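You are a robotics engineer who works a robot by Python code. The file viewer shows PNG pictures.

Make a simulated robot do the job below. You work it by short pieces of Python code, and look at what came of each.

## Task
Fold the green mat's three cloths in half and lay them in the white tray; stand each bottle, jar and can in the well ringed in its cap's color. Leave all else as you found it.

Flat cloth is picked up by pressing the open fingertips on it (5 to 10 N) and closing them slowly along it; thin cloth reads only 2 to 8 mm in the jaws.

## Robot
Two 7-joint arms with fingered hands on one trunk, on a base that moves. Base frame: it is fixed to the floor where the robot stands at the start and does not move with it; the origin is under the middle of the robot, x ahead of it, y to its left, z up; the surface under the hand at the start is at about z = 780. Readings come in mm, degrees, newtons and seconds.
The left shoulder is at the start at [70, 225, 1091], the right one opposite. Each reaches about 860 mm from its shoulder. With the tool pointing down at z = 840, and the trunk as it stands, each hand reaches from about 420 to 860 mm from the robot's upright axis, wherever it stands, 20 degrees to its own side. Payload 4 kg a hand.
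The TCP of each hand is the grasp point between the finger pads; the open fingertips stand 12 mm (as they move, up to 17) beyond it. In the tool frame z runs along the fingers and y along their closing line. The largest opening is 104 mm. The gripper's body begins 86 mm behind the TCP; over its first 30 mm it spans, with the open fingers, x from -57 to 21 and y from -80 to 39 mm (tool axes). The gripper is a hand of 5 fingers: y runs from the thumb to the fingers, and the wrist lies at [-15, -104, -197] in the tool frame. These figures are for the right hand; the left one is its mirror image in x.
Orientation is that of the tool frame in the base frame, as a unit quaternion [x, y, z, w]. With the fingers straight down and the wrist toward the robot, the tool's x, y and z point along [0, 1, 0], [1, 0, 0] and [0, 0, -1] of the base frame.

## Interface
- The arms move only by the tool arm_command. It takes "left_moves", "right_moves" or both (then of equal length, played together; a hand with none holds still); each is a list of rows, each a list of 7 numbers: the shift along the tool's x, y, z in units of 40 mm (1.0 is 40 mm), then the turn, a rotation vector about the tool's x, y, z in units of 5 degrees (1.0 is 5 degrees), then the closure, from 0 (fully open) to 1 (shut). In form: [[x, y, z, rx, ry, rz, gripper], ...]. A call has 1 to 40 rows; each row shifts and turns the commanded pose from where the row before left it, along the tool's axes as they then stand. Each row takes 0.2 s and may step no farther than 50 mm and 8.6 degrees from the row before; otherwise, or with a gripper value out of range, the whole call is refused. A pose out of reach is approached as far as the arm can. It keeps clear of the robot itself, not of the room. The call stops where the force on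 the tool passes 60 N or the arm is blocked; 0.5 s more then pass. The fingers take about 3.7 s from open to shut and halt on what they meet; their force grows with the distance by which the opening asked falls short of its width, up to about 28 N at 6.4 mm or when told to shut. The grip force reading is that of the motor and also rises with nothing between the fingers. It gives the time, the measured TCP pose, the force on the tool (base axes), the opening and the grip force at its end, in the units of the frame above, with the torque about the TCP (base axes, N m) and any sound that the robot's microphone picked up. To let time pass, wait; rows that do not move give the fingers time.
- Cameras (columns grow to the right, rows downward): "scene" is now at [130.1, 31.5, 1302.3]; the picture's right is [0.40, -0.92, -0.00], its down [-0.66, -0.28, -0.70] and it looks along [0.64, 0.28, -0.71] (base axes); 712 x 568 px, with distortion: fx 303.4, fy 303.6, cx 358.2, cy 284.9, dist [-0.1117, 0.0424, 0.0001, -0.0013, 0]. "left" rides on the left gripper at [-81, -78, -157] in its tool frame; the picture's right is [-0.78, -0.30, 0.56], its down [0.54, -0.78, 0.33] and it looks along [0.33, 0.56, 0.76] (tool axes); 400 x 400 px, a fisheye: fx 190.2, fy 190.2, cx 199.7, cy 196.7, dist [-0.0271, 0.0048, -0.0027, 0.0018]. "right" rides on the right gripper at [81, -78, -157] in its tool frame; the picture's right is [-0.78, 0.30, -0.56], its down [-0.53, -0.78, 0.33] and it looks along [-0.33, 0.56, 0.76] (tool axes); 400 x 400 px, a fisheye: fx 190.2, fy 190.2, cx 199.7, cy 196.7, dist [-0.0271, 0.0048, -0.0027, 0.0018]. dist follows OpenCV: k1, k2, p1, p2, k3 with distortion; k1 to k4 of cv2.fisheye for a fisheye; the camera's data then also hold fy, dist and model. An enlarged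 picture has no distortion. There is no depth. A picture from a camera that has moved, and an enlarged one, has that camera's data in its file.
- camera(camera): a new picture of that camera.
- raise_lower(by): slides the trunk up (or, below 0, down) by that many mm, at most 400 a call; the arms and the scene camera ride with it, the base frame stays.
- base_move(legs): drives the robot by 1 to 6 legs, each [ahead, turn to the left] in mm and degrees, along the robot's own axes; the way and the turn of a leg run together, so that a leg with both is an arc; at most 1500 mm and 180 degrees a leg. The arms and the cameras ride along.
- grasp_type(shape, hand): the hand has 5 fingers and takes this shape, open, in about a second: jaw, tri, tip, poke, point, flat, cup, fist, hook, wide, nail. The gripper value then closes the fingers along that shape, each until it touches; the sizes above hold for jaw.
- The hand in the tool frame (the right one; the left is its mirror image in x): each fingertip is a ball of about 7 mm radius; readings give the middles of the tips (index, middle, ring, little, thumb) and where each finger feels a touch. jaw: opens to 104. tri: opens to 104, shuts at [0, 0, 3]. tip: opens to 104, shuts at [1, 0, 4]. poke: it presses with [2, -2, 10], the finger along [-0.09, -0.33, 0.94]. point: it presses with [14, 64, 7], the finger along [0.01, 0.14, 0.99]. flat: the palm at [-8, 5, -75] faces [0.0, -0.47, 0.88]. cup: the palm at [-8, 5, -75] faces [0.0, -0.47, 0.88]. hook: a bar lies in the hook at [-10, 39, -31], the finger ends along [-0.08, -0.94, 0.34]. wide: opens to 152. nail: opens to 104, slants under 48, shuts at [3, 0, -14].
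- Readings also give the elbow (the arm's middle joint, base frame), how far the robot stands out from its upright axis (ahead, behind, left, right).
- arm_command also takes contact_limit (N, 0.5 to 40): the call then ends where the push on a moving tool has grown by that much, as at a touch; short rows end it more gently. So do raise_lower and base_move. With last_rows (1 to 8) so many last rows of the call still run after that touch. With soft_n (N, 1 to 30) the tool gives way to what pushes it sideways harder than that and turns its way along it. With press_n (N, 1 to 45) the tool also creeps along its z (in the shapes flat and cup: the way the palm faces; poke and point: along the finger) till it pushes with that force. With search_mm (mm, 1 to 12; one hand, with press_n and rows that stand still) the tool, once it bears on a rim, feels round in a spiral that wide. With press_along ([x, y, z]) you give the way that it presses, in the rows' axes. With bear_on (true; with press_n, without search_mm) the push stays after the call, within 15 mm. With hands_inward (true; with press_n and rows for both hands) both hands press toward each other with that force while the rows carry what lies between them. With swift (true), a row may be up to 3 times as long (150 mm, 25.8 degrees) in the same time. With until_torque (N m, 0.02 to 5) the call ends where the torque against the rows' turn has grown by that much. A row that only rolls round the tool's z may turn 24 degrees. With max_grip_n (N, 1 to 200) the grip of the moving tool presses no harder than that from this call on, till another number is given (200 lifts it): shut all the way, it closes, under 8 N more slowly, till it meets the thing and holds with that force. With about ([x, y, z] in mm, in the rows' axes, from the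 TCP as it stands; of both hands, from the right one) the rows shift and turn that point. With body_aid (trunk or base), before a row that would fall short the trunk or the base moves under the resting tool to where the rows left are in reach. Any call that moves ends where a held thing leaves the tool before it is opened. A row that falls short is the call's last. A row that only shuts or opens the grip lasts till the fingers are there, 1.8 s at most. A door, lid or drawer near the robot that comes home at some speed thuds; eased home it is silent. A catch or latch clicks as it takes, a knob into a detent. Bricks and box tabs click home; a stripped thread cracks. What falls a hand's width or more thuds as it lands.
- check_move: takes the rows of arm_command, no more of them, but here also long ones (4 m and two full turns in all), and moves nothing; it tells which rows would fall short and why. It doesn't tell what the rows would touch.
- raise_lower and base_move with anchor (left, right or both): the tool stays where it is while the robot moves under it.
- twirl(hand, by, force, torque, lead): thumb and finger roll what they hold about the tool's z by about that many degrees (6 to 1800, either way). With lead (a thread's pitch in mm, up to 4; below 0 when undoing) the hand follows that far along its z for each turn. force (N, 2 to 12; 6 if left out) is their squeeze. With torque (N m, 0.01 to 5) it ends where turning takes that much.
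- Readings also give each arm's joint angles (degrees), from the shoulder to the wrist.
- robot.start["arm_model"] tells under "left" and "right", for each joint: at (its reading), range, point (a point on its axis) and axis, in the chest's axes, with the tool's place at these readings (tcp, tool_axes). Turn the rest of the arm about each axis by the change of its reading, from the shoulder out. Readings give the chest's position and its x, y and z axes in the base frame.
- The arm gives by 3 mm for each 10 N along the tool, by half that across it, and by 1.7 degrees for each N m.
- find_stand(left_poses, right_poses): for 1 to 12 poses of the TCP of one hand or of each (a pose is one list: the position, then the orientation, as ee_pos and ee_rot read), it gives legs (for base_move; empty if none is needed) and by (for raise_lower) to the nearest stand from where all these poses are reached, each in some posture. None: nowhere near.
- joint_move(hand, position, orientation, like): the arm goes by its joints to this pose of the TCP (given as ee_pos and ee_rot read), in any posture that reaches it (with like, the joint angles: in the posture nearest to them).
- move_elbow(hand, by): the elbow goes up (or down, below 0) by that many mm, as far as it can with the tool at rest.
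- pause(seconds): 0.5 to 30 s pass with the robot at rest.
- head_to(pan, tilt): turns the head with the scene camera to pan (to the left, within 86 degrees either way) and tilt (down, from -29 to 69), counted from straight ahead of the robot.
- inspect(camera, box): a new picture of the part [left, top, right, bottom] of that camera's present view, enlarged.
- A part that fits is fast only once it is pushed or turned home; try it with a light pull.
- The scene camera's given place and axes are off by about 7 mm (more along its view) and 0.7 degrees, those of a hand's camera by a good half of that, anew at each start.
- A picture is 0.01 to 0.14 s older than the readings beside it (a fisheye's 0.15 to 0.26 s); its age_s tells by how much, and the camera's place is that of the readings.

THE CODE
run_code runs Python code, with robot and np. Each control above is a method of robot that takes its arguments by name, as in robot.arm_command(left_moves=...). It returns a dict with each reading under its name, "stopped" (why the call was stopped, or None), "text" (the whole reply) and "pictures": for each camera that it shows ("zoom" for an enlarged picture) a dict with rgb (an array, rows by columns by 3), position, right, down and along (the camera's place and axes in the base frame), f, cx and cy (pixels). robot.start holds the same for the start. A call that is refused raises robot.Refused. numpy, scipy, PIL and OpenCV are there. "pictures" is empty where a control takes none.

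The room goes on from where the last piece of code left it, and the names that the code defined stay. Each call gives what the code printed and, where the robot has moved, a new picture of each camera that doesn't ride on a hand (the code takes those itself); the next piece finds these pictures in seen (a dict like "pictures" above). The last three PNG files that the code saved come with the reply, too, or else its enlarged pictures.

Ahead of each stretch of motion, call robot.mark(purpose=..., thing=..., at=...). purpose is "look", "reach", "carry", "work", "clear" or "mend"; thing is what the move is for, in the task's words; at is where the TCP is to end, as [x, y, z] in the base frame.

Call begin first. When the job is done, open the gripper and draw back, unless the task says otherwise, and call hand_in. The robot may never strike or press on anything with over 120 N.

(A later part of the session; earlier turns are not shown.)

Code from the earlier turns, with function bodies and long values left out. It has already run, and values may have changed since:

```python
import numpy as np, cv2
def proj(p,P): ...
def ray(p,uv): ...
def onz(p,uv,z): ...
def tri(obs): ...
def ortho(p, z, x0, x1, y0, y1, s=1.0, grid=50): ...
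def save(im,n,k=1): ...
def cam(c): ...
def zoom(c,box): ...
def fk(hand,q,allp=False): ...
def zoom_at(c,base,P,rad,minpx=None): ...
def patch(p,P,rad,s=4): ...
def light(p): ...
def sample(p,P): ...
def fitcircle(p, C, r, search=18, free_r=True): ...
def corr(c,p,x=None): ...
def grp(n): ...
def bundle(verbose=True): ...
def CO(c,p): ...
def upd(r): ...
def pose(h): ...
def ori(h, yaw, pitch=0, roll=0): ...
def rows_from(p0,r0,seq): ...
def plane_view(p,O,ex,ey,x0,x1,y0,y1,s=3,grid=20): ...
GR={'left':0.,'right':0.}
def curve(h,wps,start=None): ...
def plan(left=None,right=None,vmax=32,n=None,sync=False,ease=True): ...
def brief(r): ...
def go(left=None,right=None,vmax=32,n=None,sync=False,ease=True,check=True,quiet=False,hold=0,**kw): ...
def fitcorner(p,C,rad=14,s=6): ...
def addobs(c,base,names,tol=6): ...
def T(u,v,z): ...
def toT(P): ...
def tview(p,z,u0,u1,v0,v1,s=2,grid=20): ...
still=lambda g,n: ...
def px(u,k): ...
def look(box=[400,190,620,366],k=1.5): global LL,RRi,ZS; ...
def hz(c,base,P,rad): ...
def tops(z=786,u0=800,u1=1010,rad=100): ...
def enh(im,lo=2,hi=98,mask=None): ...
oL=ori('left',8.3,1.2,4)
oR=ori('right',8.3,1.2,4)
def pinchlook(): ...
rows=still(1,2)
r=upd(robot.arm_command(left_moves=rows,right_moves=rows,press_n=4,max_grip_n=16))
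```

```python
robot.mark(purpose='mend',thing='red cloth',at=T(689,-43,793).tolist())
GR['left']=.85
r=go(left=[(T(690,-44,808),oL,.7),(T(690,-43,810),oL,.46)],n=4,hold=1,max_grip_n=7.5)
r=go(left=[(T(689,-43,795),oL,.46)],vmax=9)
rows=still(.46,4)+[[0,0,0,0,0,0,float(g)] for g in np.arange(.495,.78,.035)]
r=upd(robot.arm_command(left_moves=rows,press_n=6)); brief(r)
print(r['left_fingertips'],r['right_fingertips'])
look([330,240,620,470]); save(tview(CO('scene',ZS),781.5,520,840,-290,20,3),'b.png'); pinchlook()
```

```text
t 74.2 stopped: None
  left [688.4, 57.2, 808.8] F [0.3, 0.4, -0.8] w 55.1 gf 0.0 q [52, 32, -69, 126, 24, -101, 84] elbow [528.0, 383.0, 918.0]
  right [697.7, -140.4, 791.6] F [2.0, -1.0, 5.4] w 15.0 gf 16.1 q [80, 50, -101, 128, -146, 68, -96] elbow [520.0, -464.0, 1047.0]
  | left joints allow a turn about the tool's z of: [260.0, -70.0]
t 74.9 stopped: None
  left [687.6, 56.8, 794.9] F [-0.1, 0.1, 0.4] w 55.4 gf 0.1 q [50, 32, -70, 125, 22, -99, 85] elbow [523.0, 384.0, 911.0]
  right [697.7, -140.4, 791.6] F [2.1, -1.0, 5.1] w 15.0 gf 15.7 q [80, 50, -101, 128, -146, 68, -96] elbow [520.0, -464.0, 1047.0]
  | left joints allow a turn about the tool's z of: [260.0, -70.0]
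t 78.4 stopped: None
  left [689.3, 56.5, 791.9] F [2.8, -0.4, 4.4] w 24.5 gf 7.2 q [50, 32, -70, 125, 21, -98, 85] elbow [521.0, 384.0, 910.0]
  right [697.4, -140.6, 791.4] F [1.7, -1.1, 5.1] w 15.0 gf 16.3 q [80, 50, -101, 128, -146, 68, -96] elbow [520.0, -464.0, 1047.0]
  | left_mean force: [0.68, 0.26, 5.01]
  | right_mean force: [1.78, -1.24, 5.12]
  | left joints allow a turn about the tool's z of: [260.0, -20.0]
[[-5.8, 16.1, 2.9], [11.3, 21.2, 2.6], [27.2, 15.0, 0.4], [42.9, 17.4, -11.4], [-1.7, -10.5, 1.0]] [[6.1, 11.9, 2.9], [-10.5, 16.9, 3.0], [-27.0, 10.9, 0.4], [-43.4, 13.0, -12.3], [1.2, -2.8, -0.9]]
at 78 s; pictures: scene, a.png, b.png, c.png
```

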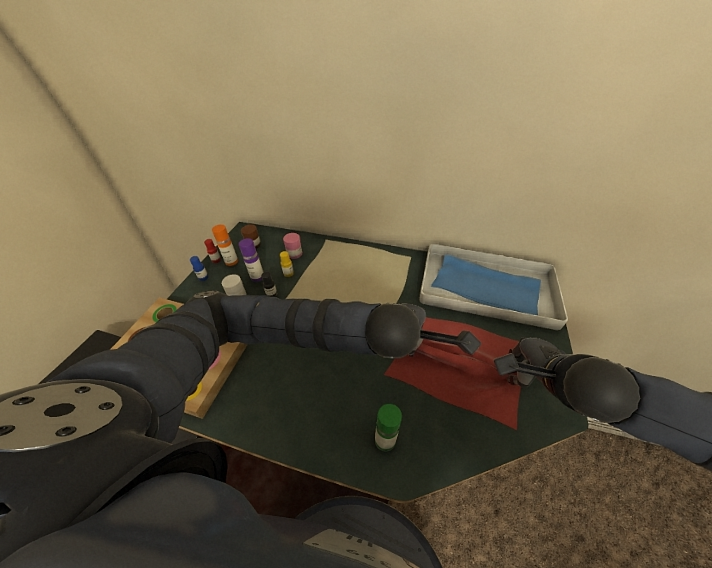

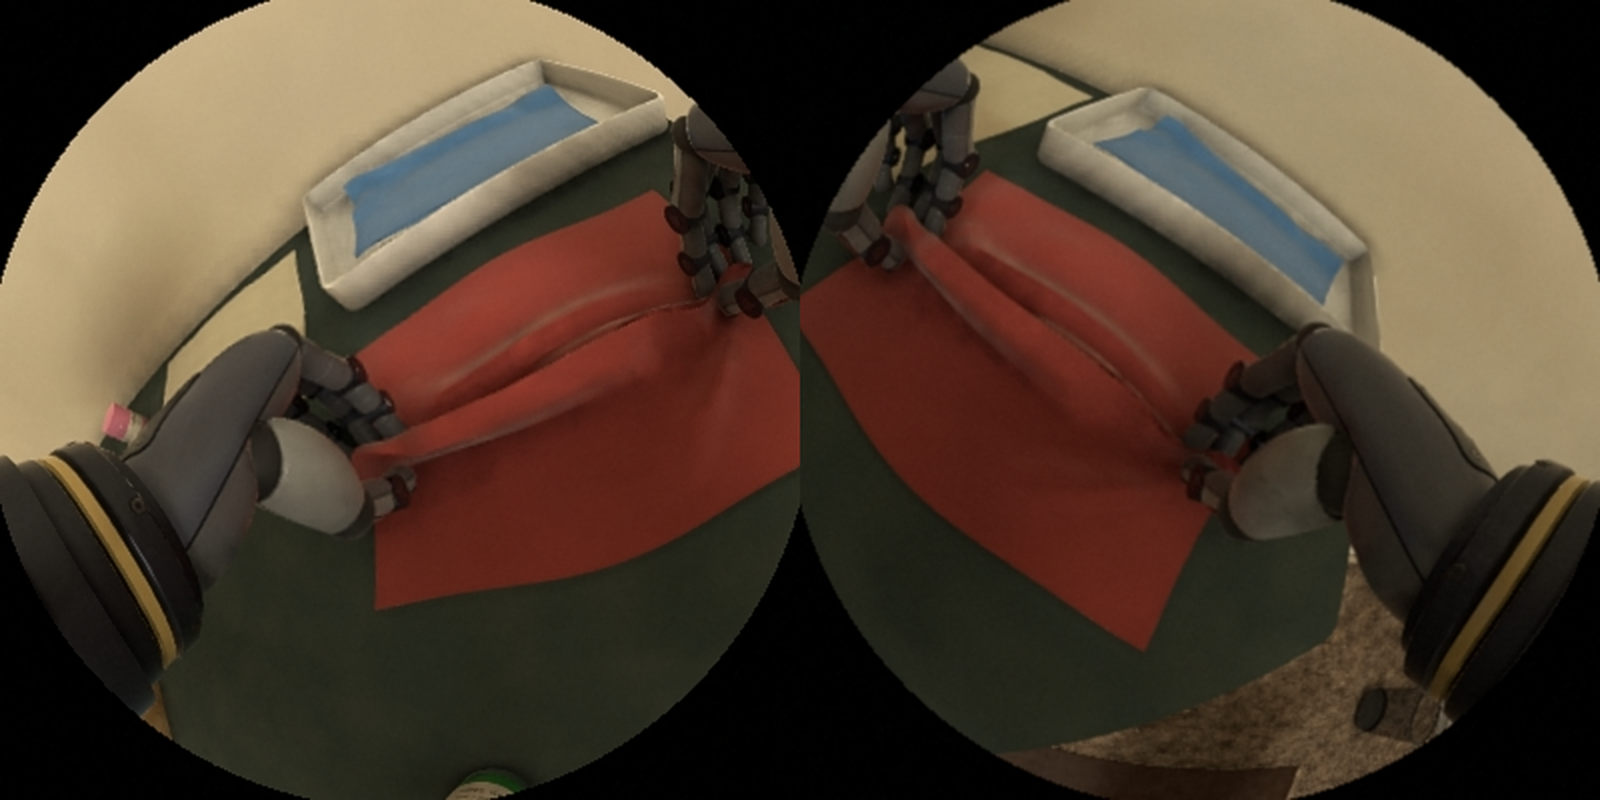

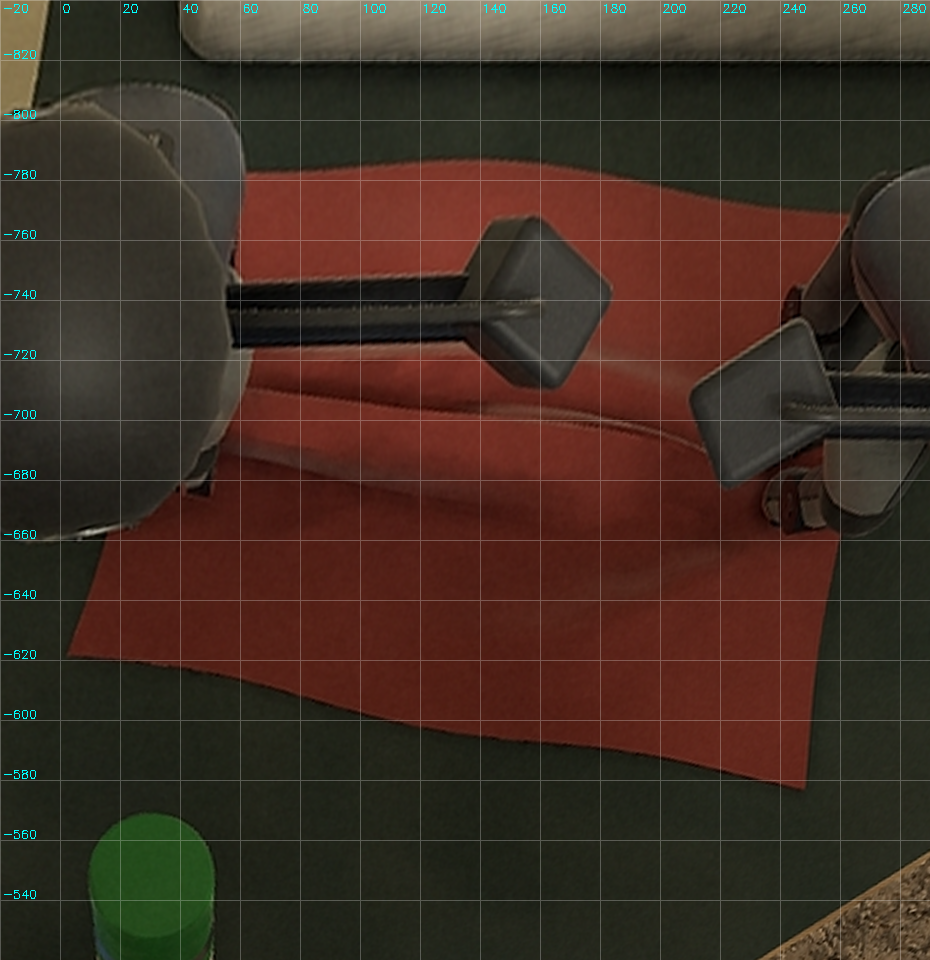

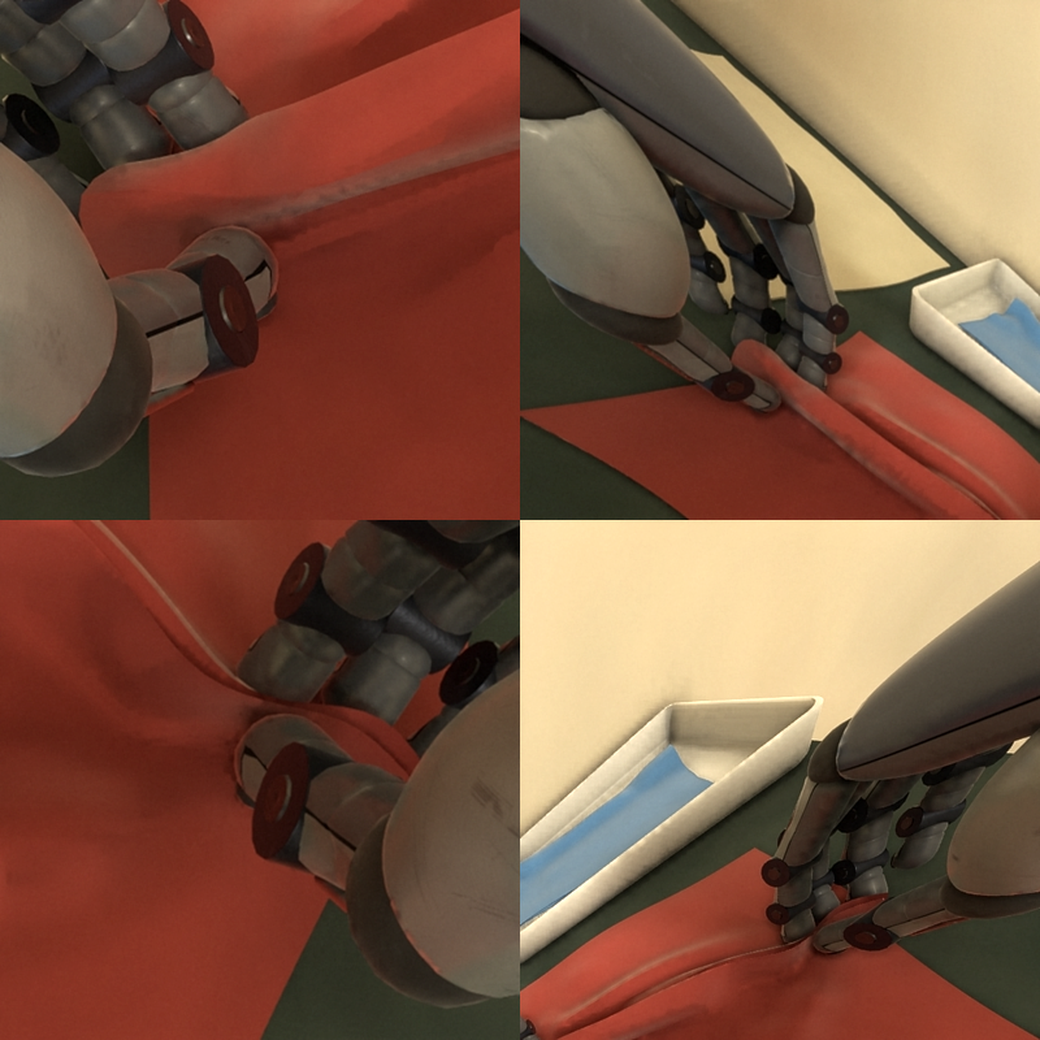

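```python
r=upd(robot.arm_command(left_moves=still(1,2),max_grip_n=16)); brief(r); GR.update(left=1.,right=1.)
robot.mark(purpose='work',thing='red cloth',at=T(700,-245,940).tolist())
if r['stopped'] is None:
    r=go(left=[(T(690,-43.5,830),oL,1),(T(700,-48,942),oL,1)],right=[(T(672,-240,830),oR,1),(T(700,-246,942),oR,1)],vmax=14,sync=True)
    print(r['left_fingertips'],r['right_fingertips'])
look([330,220,620,450])
```

```text
t 79.3 stopped: None
  left [688.8, 56.6, 792.1] F [1.5, 0.1, 5.0] w 15.6 gf 16.7 q [50, 32, -70, 125, 21, -98, 85] elbow [521.0, 384.0, 910.0]
  right [697.4, -140.6, 791.5] F [1.7, -1.4, 5.1] w 15.0 gf 15.9 q [80, 50, -101, 128, -146, 68, -96] elbow [520.0, -464.0, 1047.0]
  | left_mean force: [1.84, -0.42, 4.51]
  | right_mean force: [1.61, -1.24, 5.07]
  | left joints allow a turn about the tool's z of: [260.0, -20.0]
t 82.7 stopped: None
  left [699.4, 53.0, 938.9] F [-1.0, 0.1, -1.6] w 9.9 gf 15.5 q [81, 32, -73, 126, 52, -104, 92] elbow [582.0, 385.0, 1053.0]
  right [727.8, -143.0, 938.2] F [-0.4, -1.4, -0.9] w 9.9 gf 16.2 q [97, 49, -90, 124, -117, 76, -108] elbow [526.0, -460.0, 1121.1]
  | left joints allow a turn about the tool's z of: [250.0, -120.0]
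  | right joints allow a turn about the tool's z of: [310.0, -40.0]
[[-5.9, 10.9, 2.6], [11.3, 13.1, 4.0], [27.2, 6.9, -0.1], [42.7, 9.0, -12.6], [-0.5, -4.1, 0.2]] [[6.1, 11.9, 2.9], [-11.0, 12.9, 4.1], [-27.6, 7.3, -0.3], [-41.7, 10.1, -11.8], [0.4, -2.4, -0.7]]
at 83 s; pictures: scene, a.png, b.png
```

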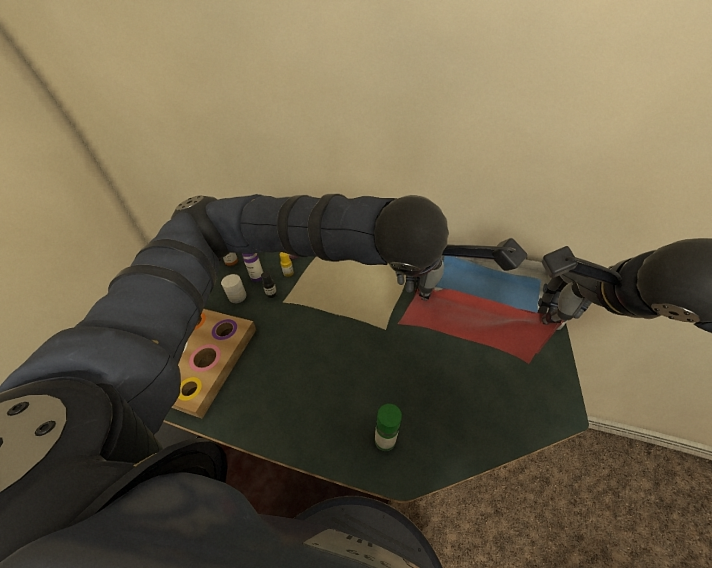

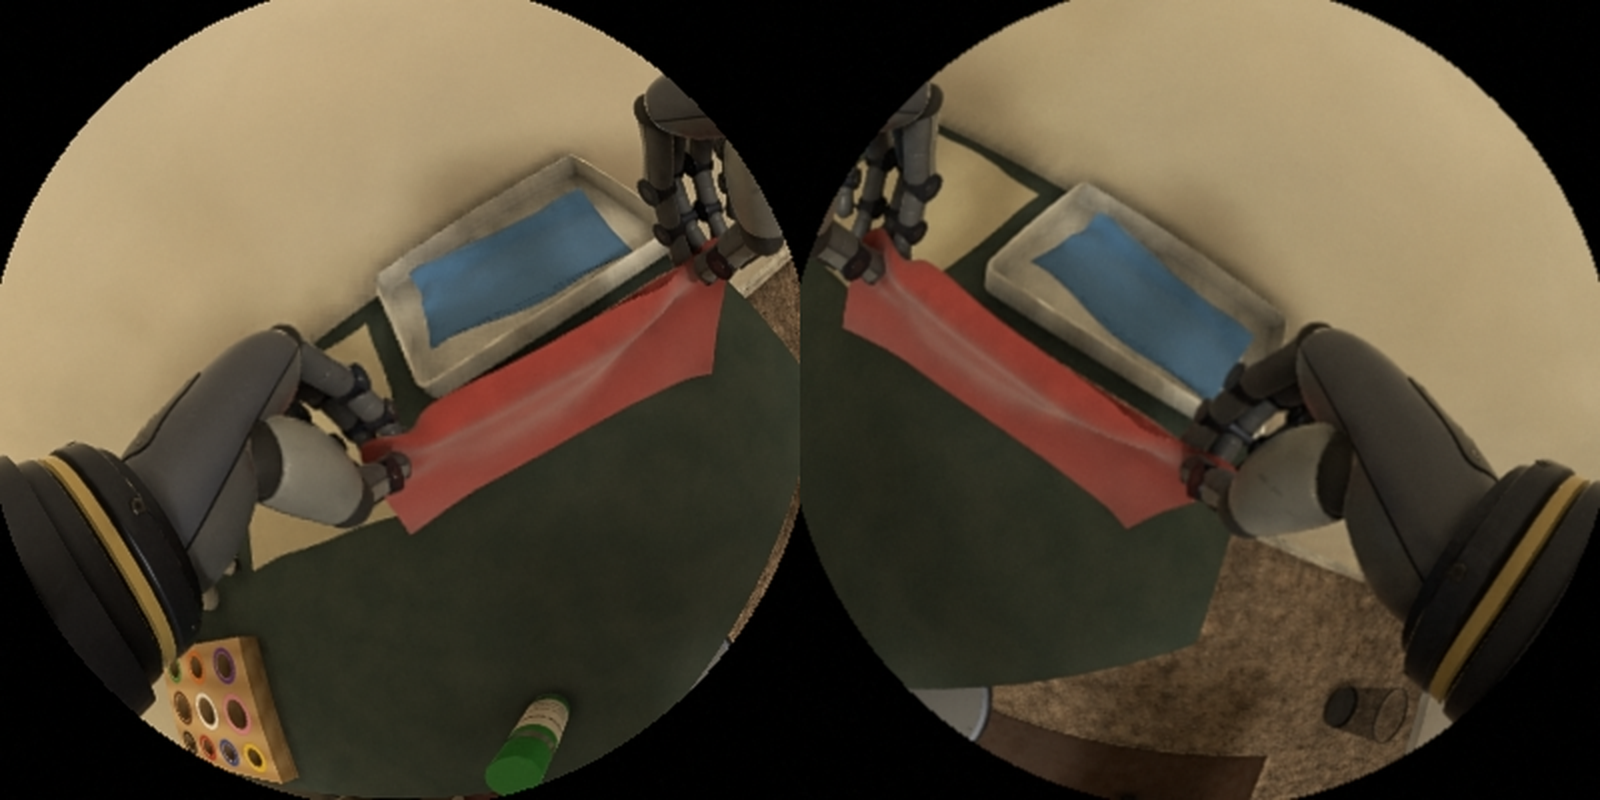

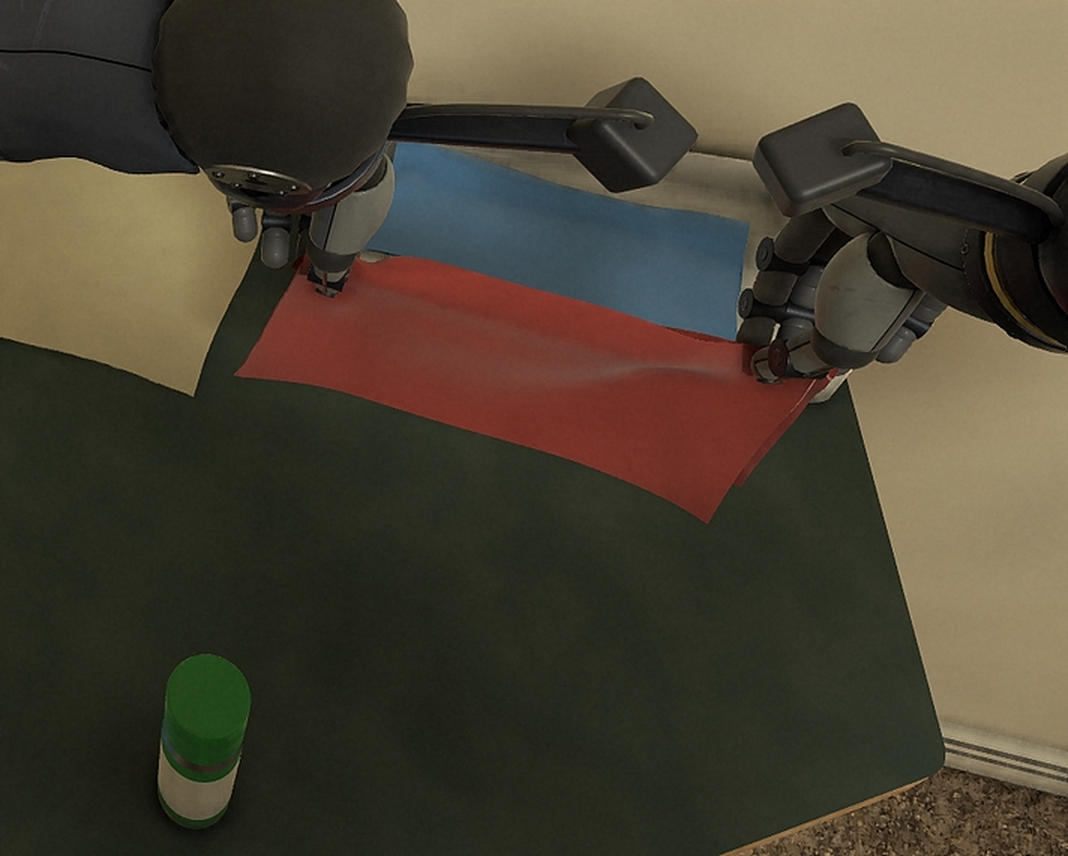

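```python
s=CO('scene',ZS);l=CO('left',LL);rr=CO('right',RRi)
for n,ob in dict(nearR=[(s,px((707,522),1.5)),(l,px((712,373),2)),(rr,px((327,529),2))],nearL=[(s,px((235,376),1.5)),(l,px((411,534),2)),(rr,px((43,327),2))]).items():
    X,e=tri(ob); print(n,toT(X).round(1),e)
for z in(810,820,830,840,850): print(z,toT(onz(s,px((740,486),1.5),z)).round(1))
Z1=zoom('scene',[390,270,460,335]); Z2=zoom('scene',[505,295,575,370])
save(np.clip(np.hstack([Z1['rgb'],Z2['rgb']])*1.4,0,255).astype(np.uint8),'a.png',1.1); pinchlook()
```

```text
nearR [ 676.5 -254.3  839.5] [0.9, 0.8, 0.4]
nearL [680.  -11.8 870.1] [0.1, 0.4, 0.3]
810 [ 724.8 -286.1  810. ]
820 [ 717.2 -281.3  820. ]
830 [ 709.7 -276.4  830. ]
840 [ 702.1 -271.5  840. ]
850 [ 694.5 -266.6  850. ]
at 84 s; pictures: a.png, c.png
```

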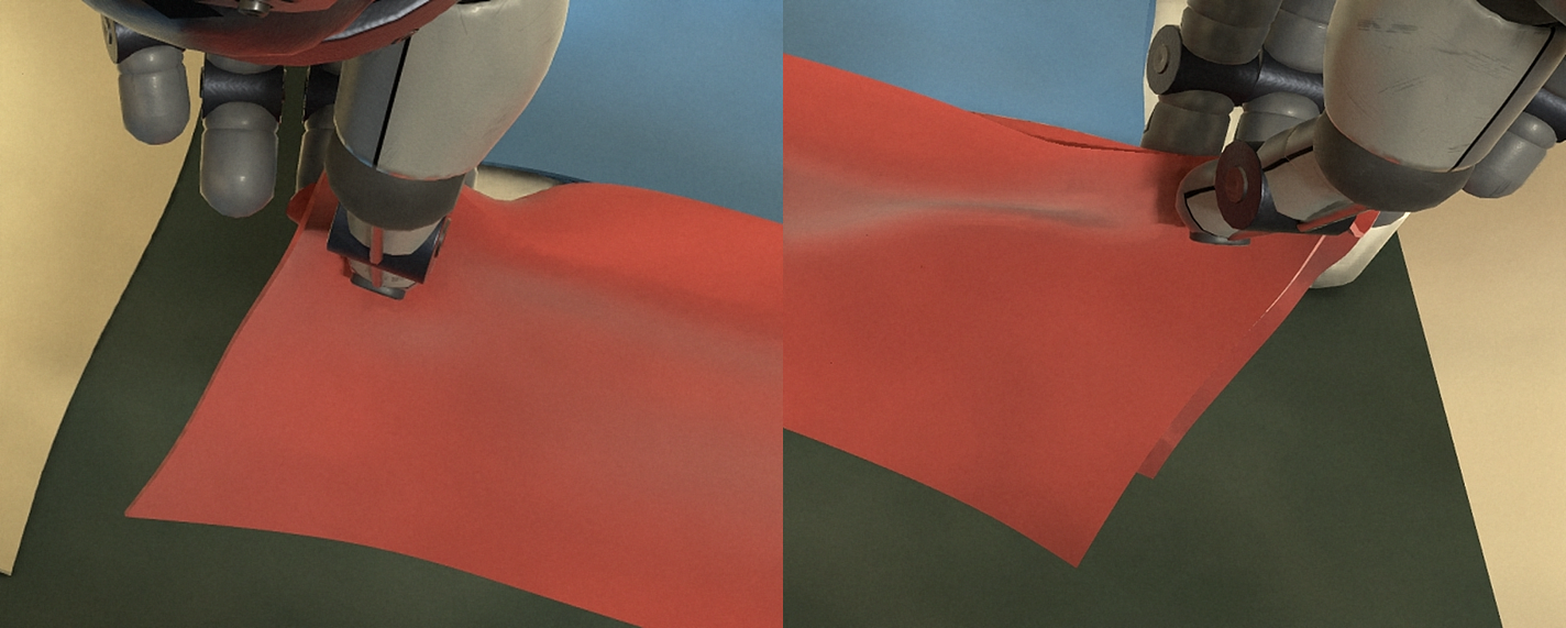

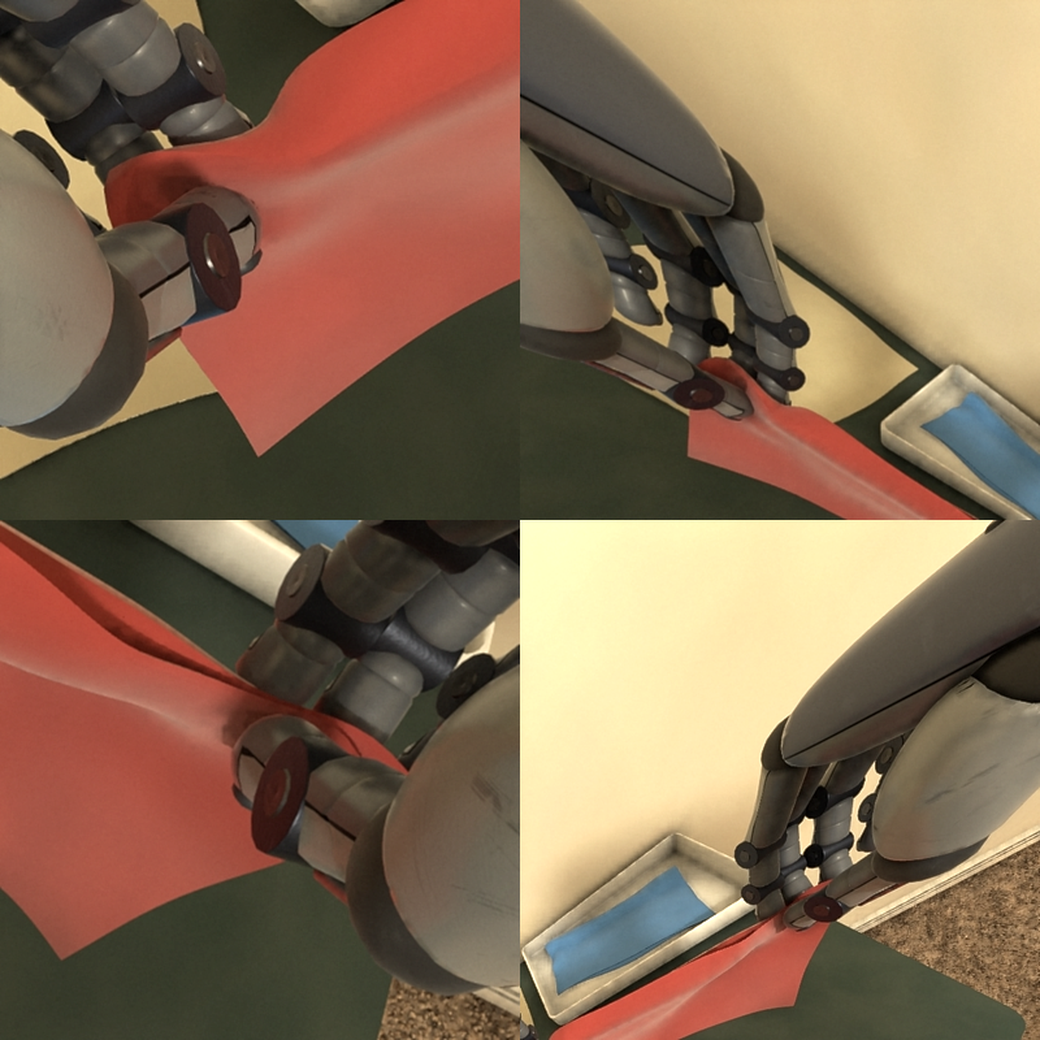

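```python
robot.mark(purpose='carry',thing='red cloth',at=T(853,-300,884).tolist())
r=go(left=[(T(820,-98,945),oL,1),(T(846,-102,925),oL,1),(T(847,-102,880),oL,1)],right=[(T(826,-296,945),oR,1),(T(853,-300,927),oR,1),(T(854,-300,886),oR,1)],vmax=17,sync=True)
look(); a,b=tops(z=790,u1=960)
```

```text
t 87.6 stopped: None
  left [853.1, 21.3, 879.7] F [0.0, -0.4, -0.4] w 9.9 gf 15.6 q [79, 22, -79, 91, 44, -83, 78] elbow [604.0, 330.1, 1037.0]
  right [888.6, -173.5, 885.7] F [-0.7, -2.9, -0.8] w 9.9 gf 15.3 q [89, 39, -91, 88, -116, 59, -131] elbow [565.0, -416.9, 1090.0]
  | left joints allow a turn about the tool's z of: [130.0, -100.0]
  | right joints allow a turn about the tool's z of: [120.0, -20.0]
at 88 s; pictures: scene, a.png, b.png, c.png
```

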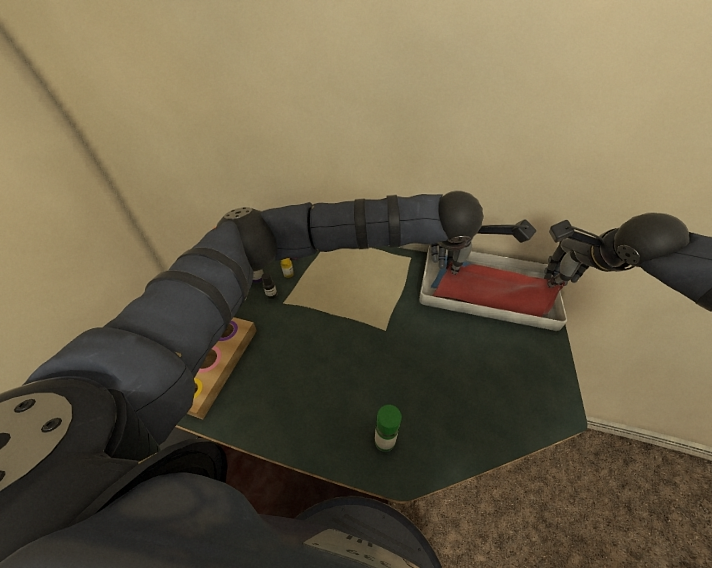

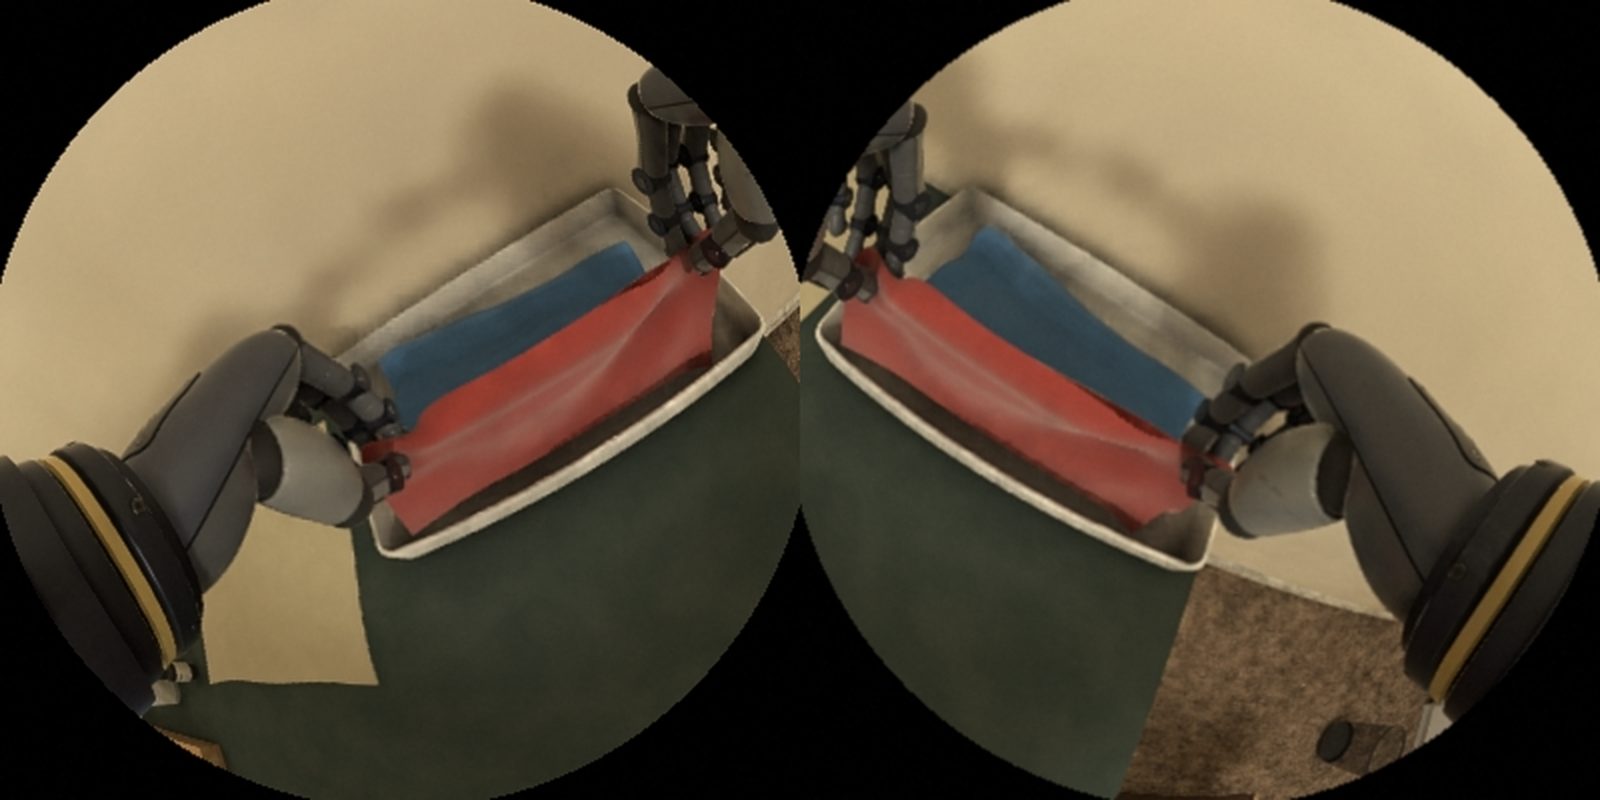

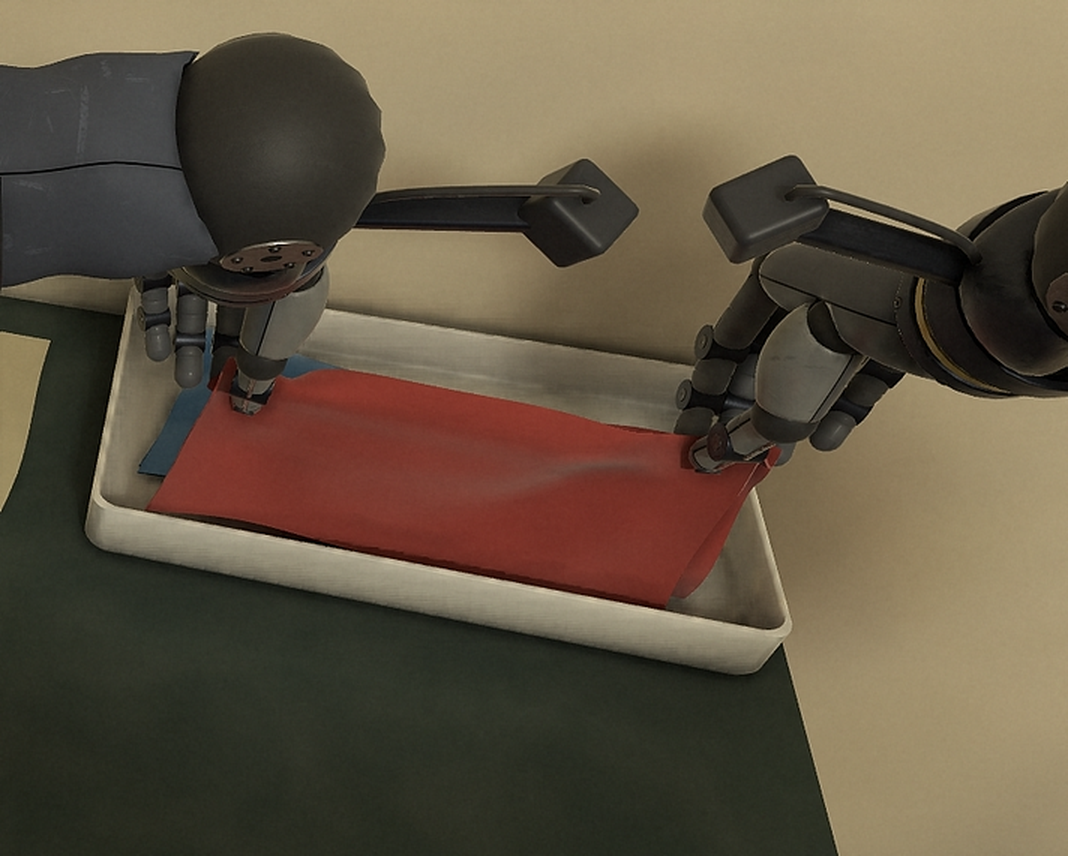

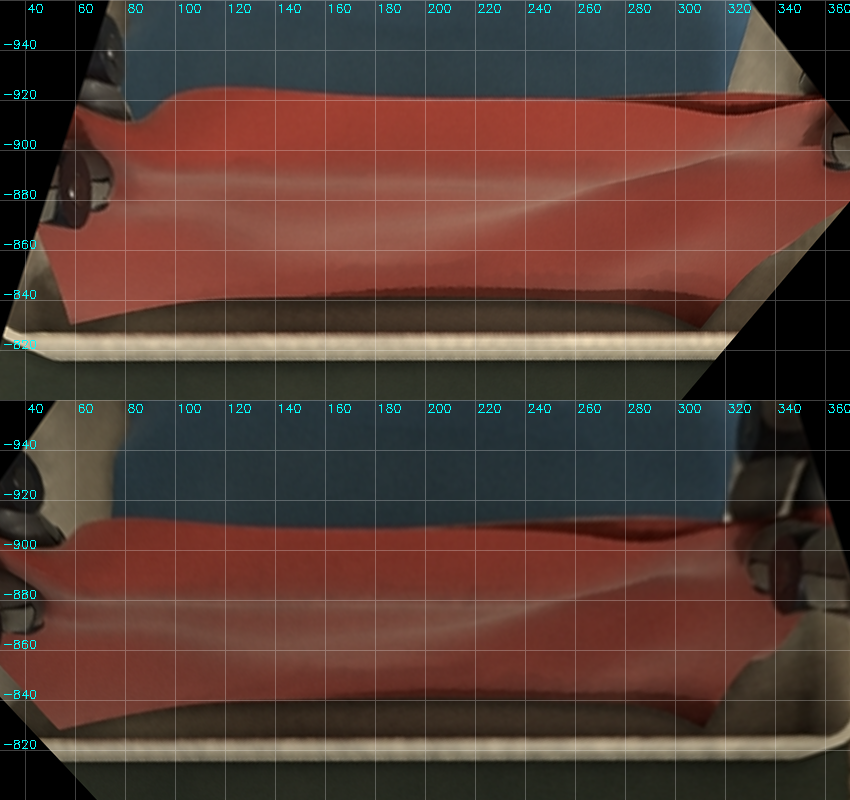

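```python
robot.mark(purpose='work',thing='red cloth',at=T(922,-299,836).tolist())
oL2=ori('left',8.3,4,4); oR2=ori('right',8.3,4,4)
r=go(left=[(T(868,-102,867),oL,1),(T(897,-102,834),oL2,1)],right=[(T(884,-300,870),oR,1),(T(918,-299,838),oR2,1)],vmax=9,sync=True)
look(); a,b=tops(z=790,u1=1000)
```

```text
t 90.9 stopped: None
  left [902.1, 28.3, 834.1] F [-0.7, -0.4, 0.8] w 9.9 gf 15.9 q [75, 19, -81, 79, 39, -72, 74] elbow [604.0, 313.0, 1017.0]
  right [951.2, -163.8, 838.4] F [-0.1, -0.3, -1.7] w 9.9 gf 15.6 q [84, 31, -91, 70, -118, 49, -137] elbow [589.0, -375.0, 1062.0]
  | left joints allow a turn about the tool's z of: [110.0, -70.0]
  | right joints allow a turn about the tool's z of: [90.0, -10.0]
at 91 s; pictures: scene, a.png, b.png, c.png
```

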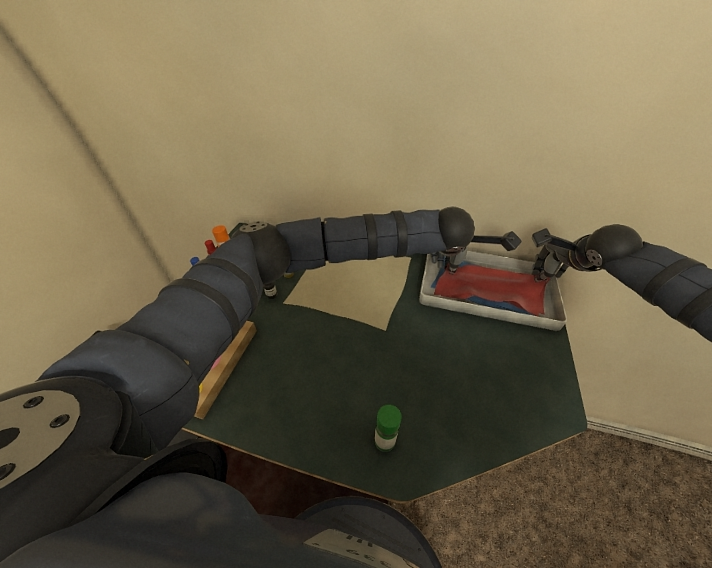

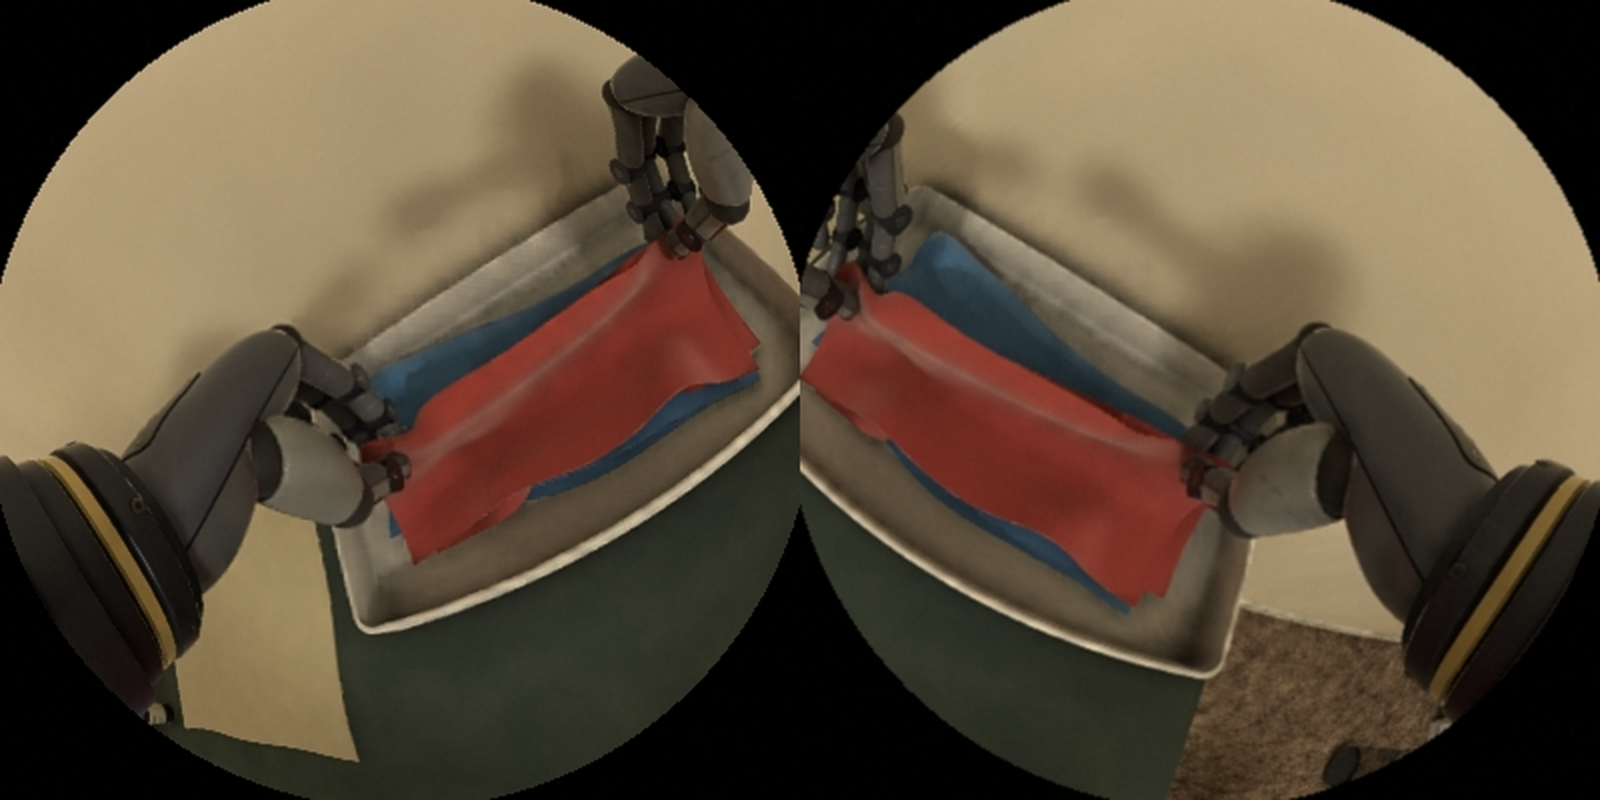

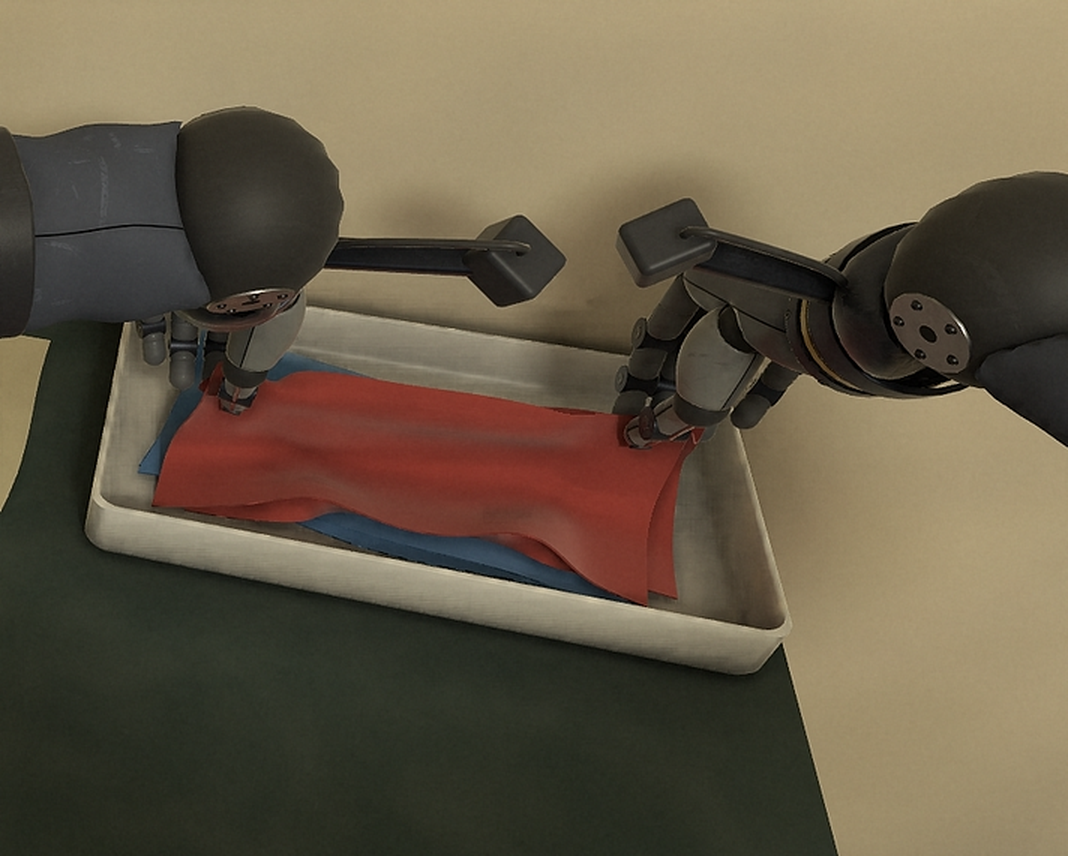

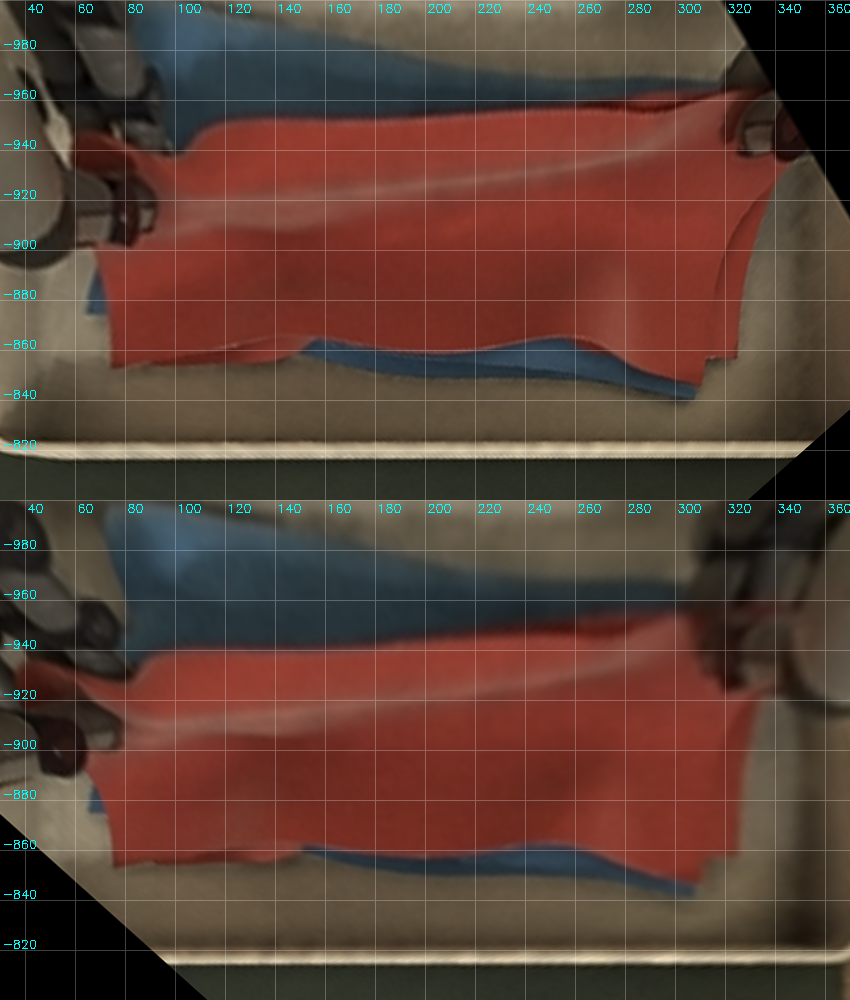

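```python
oL2=ori('left',8.3,2,4); oR2=ori('right',8.3,2,4)
r=go(left=[(T(908,-100,820),oL2,1)],right=[(T(934,-301,822),oR2,1)],vmax=8,sync=True)
robot.mark(purpose='clear',thing='red cloth',at=T(900,-280,890).tolist())
if r['stopped'] is None:
    r=upd(robot.arm_command(left_moves=still(.62,1),right_moves=still(.65,1))); GR.update(left=.62,right=.65); brief(r)
    r=go(left=[(T(909,-100,858),oL2,.55),(T(895,-70,890),oL,.46)],right=[(T(935,-301,858),oR2,.55),(T(905,-275,890),oR,.46)],vmax=18,sync=True)
look(); a,b=tops(z=792,u1=1010)
```

```text
t 92.1 stopped: None
  left [912.6, 32.2, 820.9] F [-0.7, -2.2, 0.3] w 9.9 gf 16.3 q [75, 17, -80, 74, 40, -70, 71] elbow [605.0, 306.0, 1012.0]
  right [967.6, -162.6, 821.5] F [0.3, -0.2, -0.9] w 9.9 gf 15.8 q [83, 26, -91, 61, -114, 48, -143] elbow [599.0, -352.0, 1055.0]
  | left joints allow a turn about the tool's z of: [100.0, -70.0]
  | right joints allow a turn about the tool's z of: [80.0, -10.0]
t 93.3 stopped: None
  left [912.5, 33.0, 820.8] F [-0.8, -0.5, 0.0] w 39.4 gf 0.1 q [74, 18, -80, 74, 40, -70, 71] elbow [605.0, 307.0, 1012.0]
  right [967.8, -163.1, 821.7] F [0.5, -1.1, -1.2] w 34.0 gf 0.1 q [83, 26, -91, 61, -114, 48, -143] elbow [599.0, -352.0, 1055.0]
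  | left_mean force: [-0.81, -1.06, 0.15]
  | right_mean force: [0.42, -0.87, -1.16]
  | left joints allow a turn about the tool's z of: [100.0, -70.0]
  | right joints allow a turn about the tool's z of: [80.0, -10.0]
t 95.5 stopped: None
  left [895.8, 59.4, 890.1] F [0.9, -1.0, -1.0] w 54.7 gf 0.0 q [80, 24, -77, 83, 47, -78, 69] elbow [601.0, 340.0, 1043.0]
  right [936.0, -141.5, 889.9] F [2.0, -2.3, -0.6] w 56.4 gf 0.0 q [91, 29, -92, 73, -112, 57, -136] elbow [595.0, -366.0, 1094.0]
  | left joints allow a turn about the tool's z of: [110.0, -80.0]
  | right joints allow a turn about the tool's z of: [90.0, -20.0]
at 95 s; pictures: scene, a.png, b.png, c.png
```

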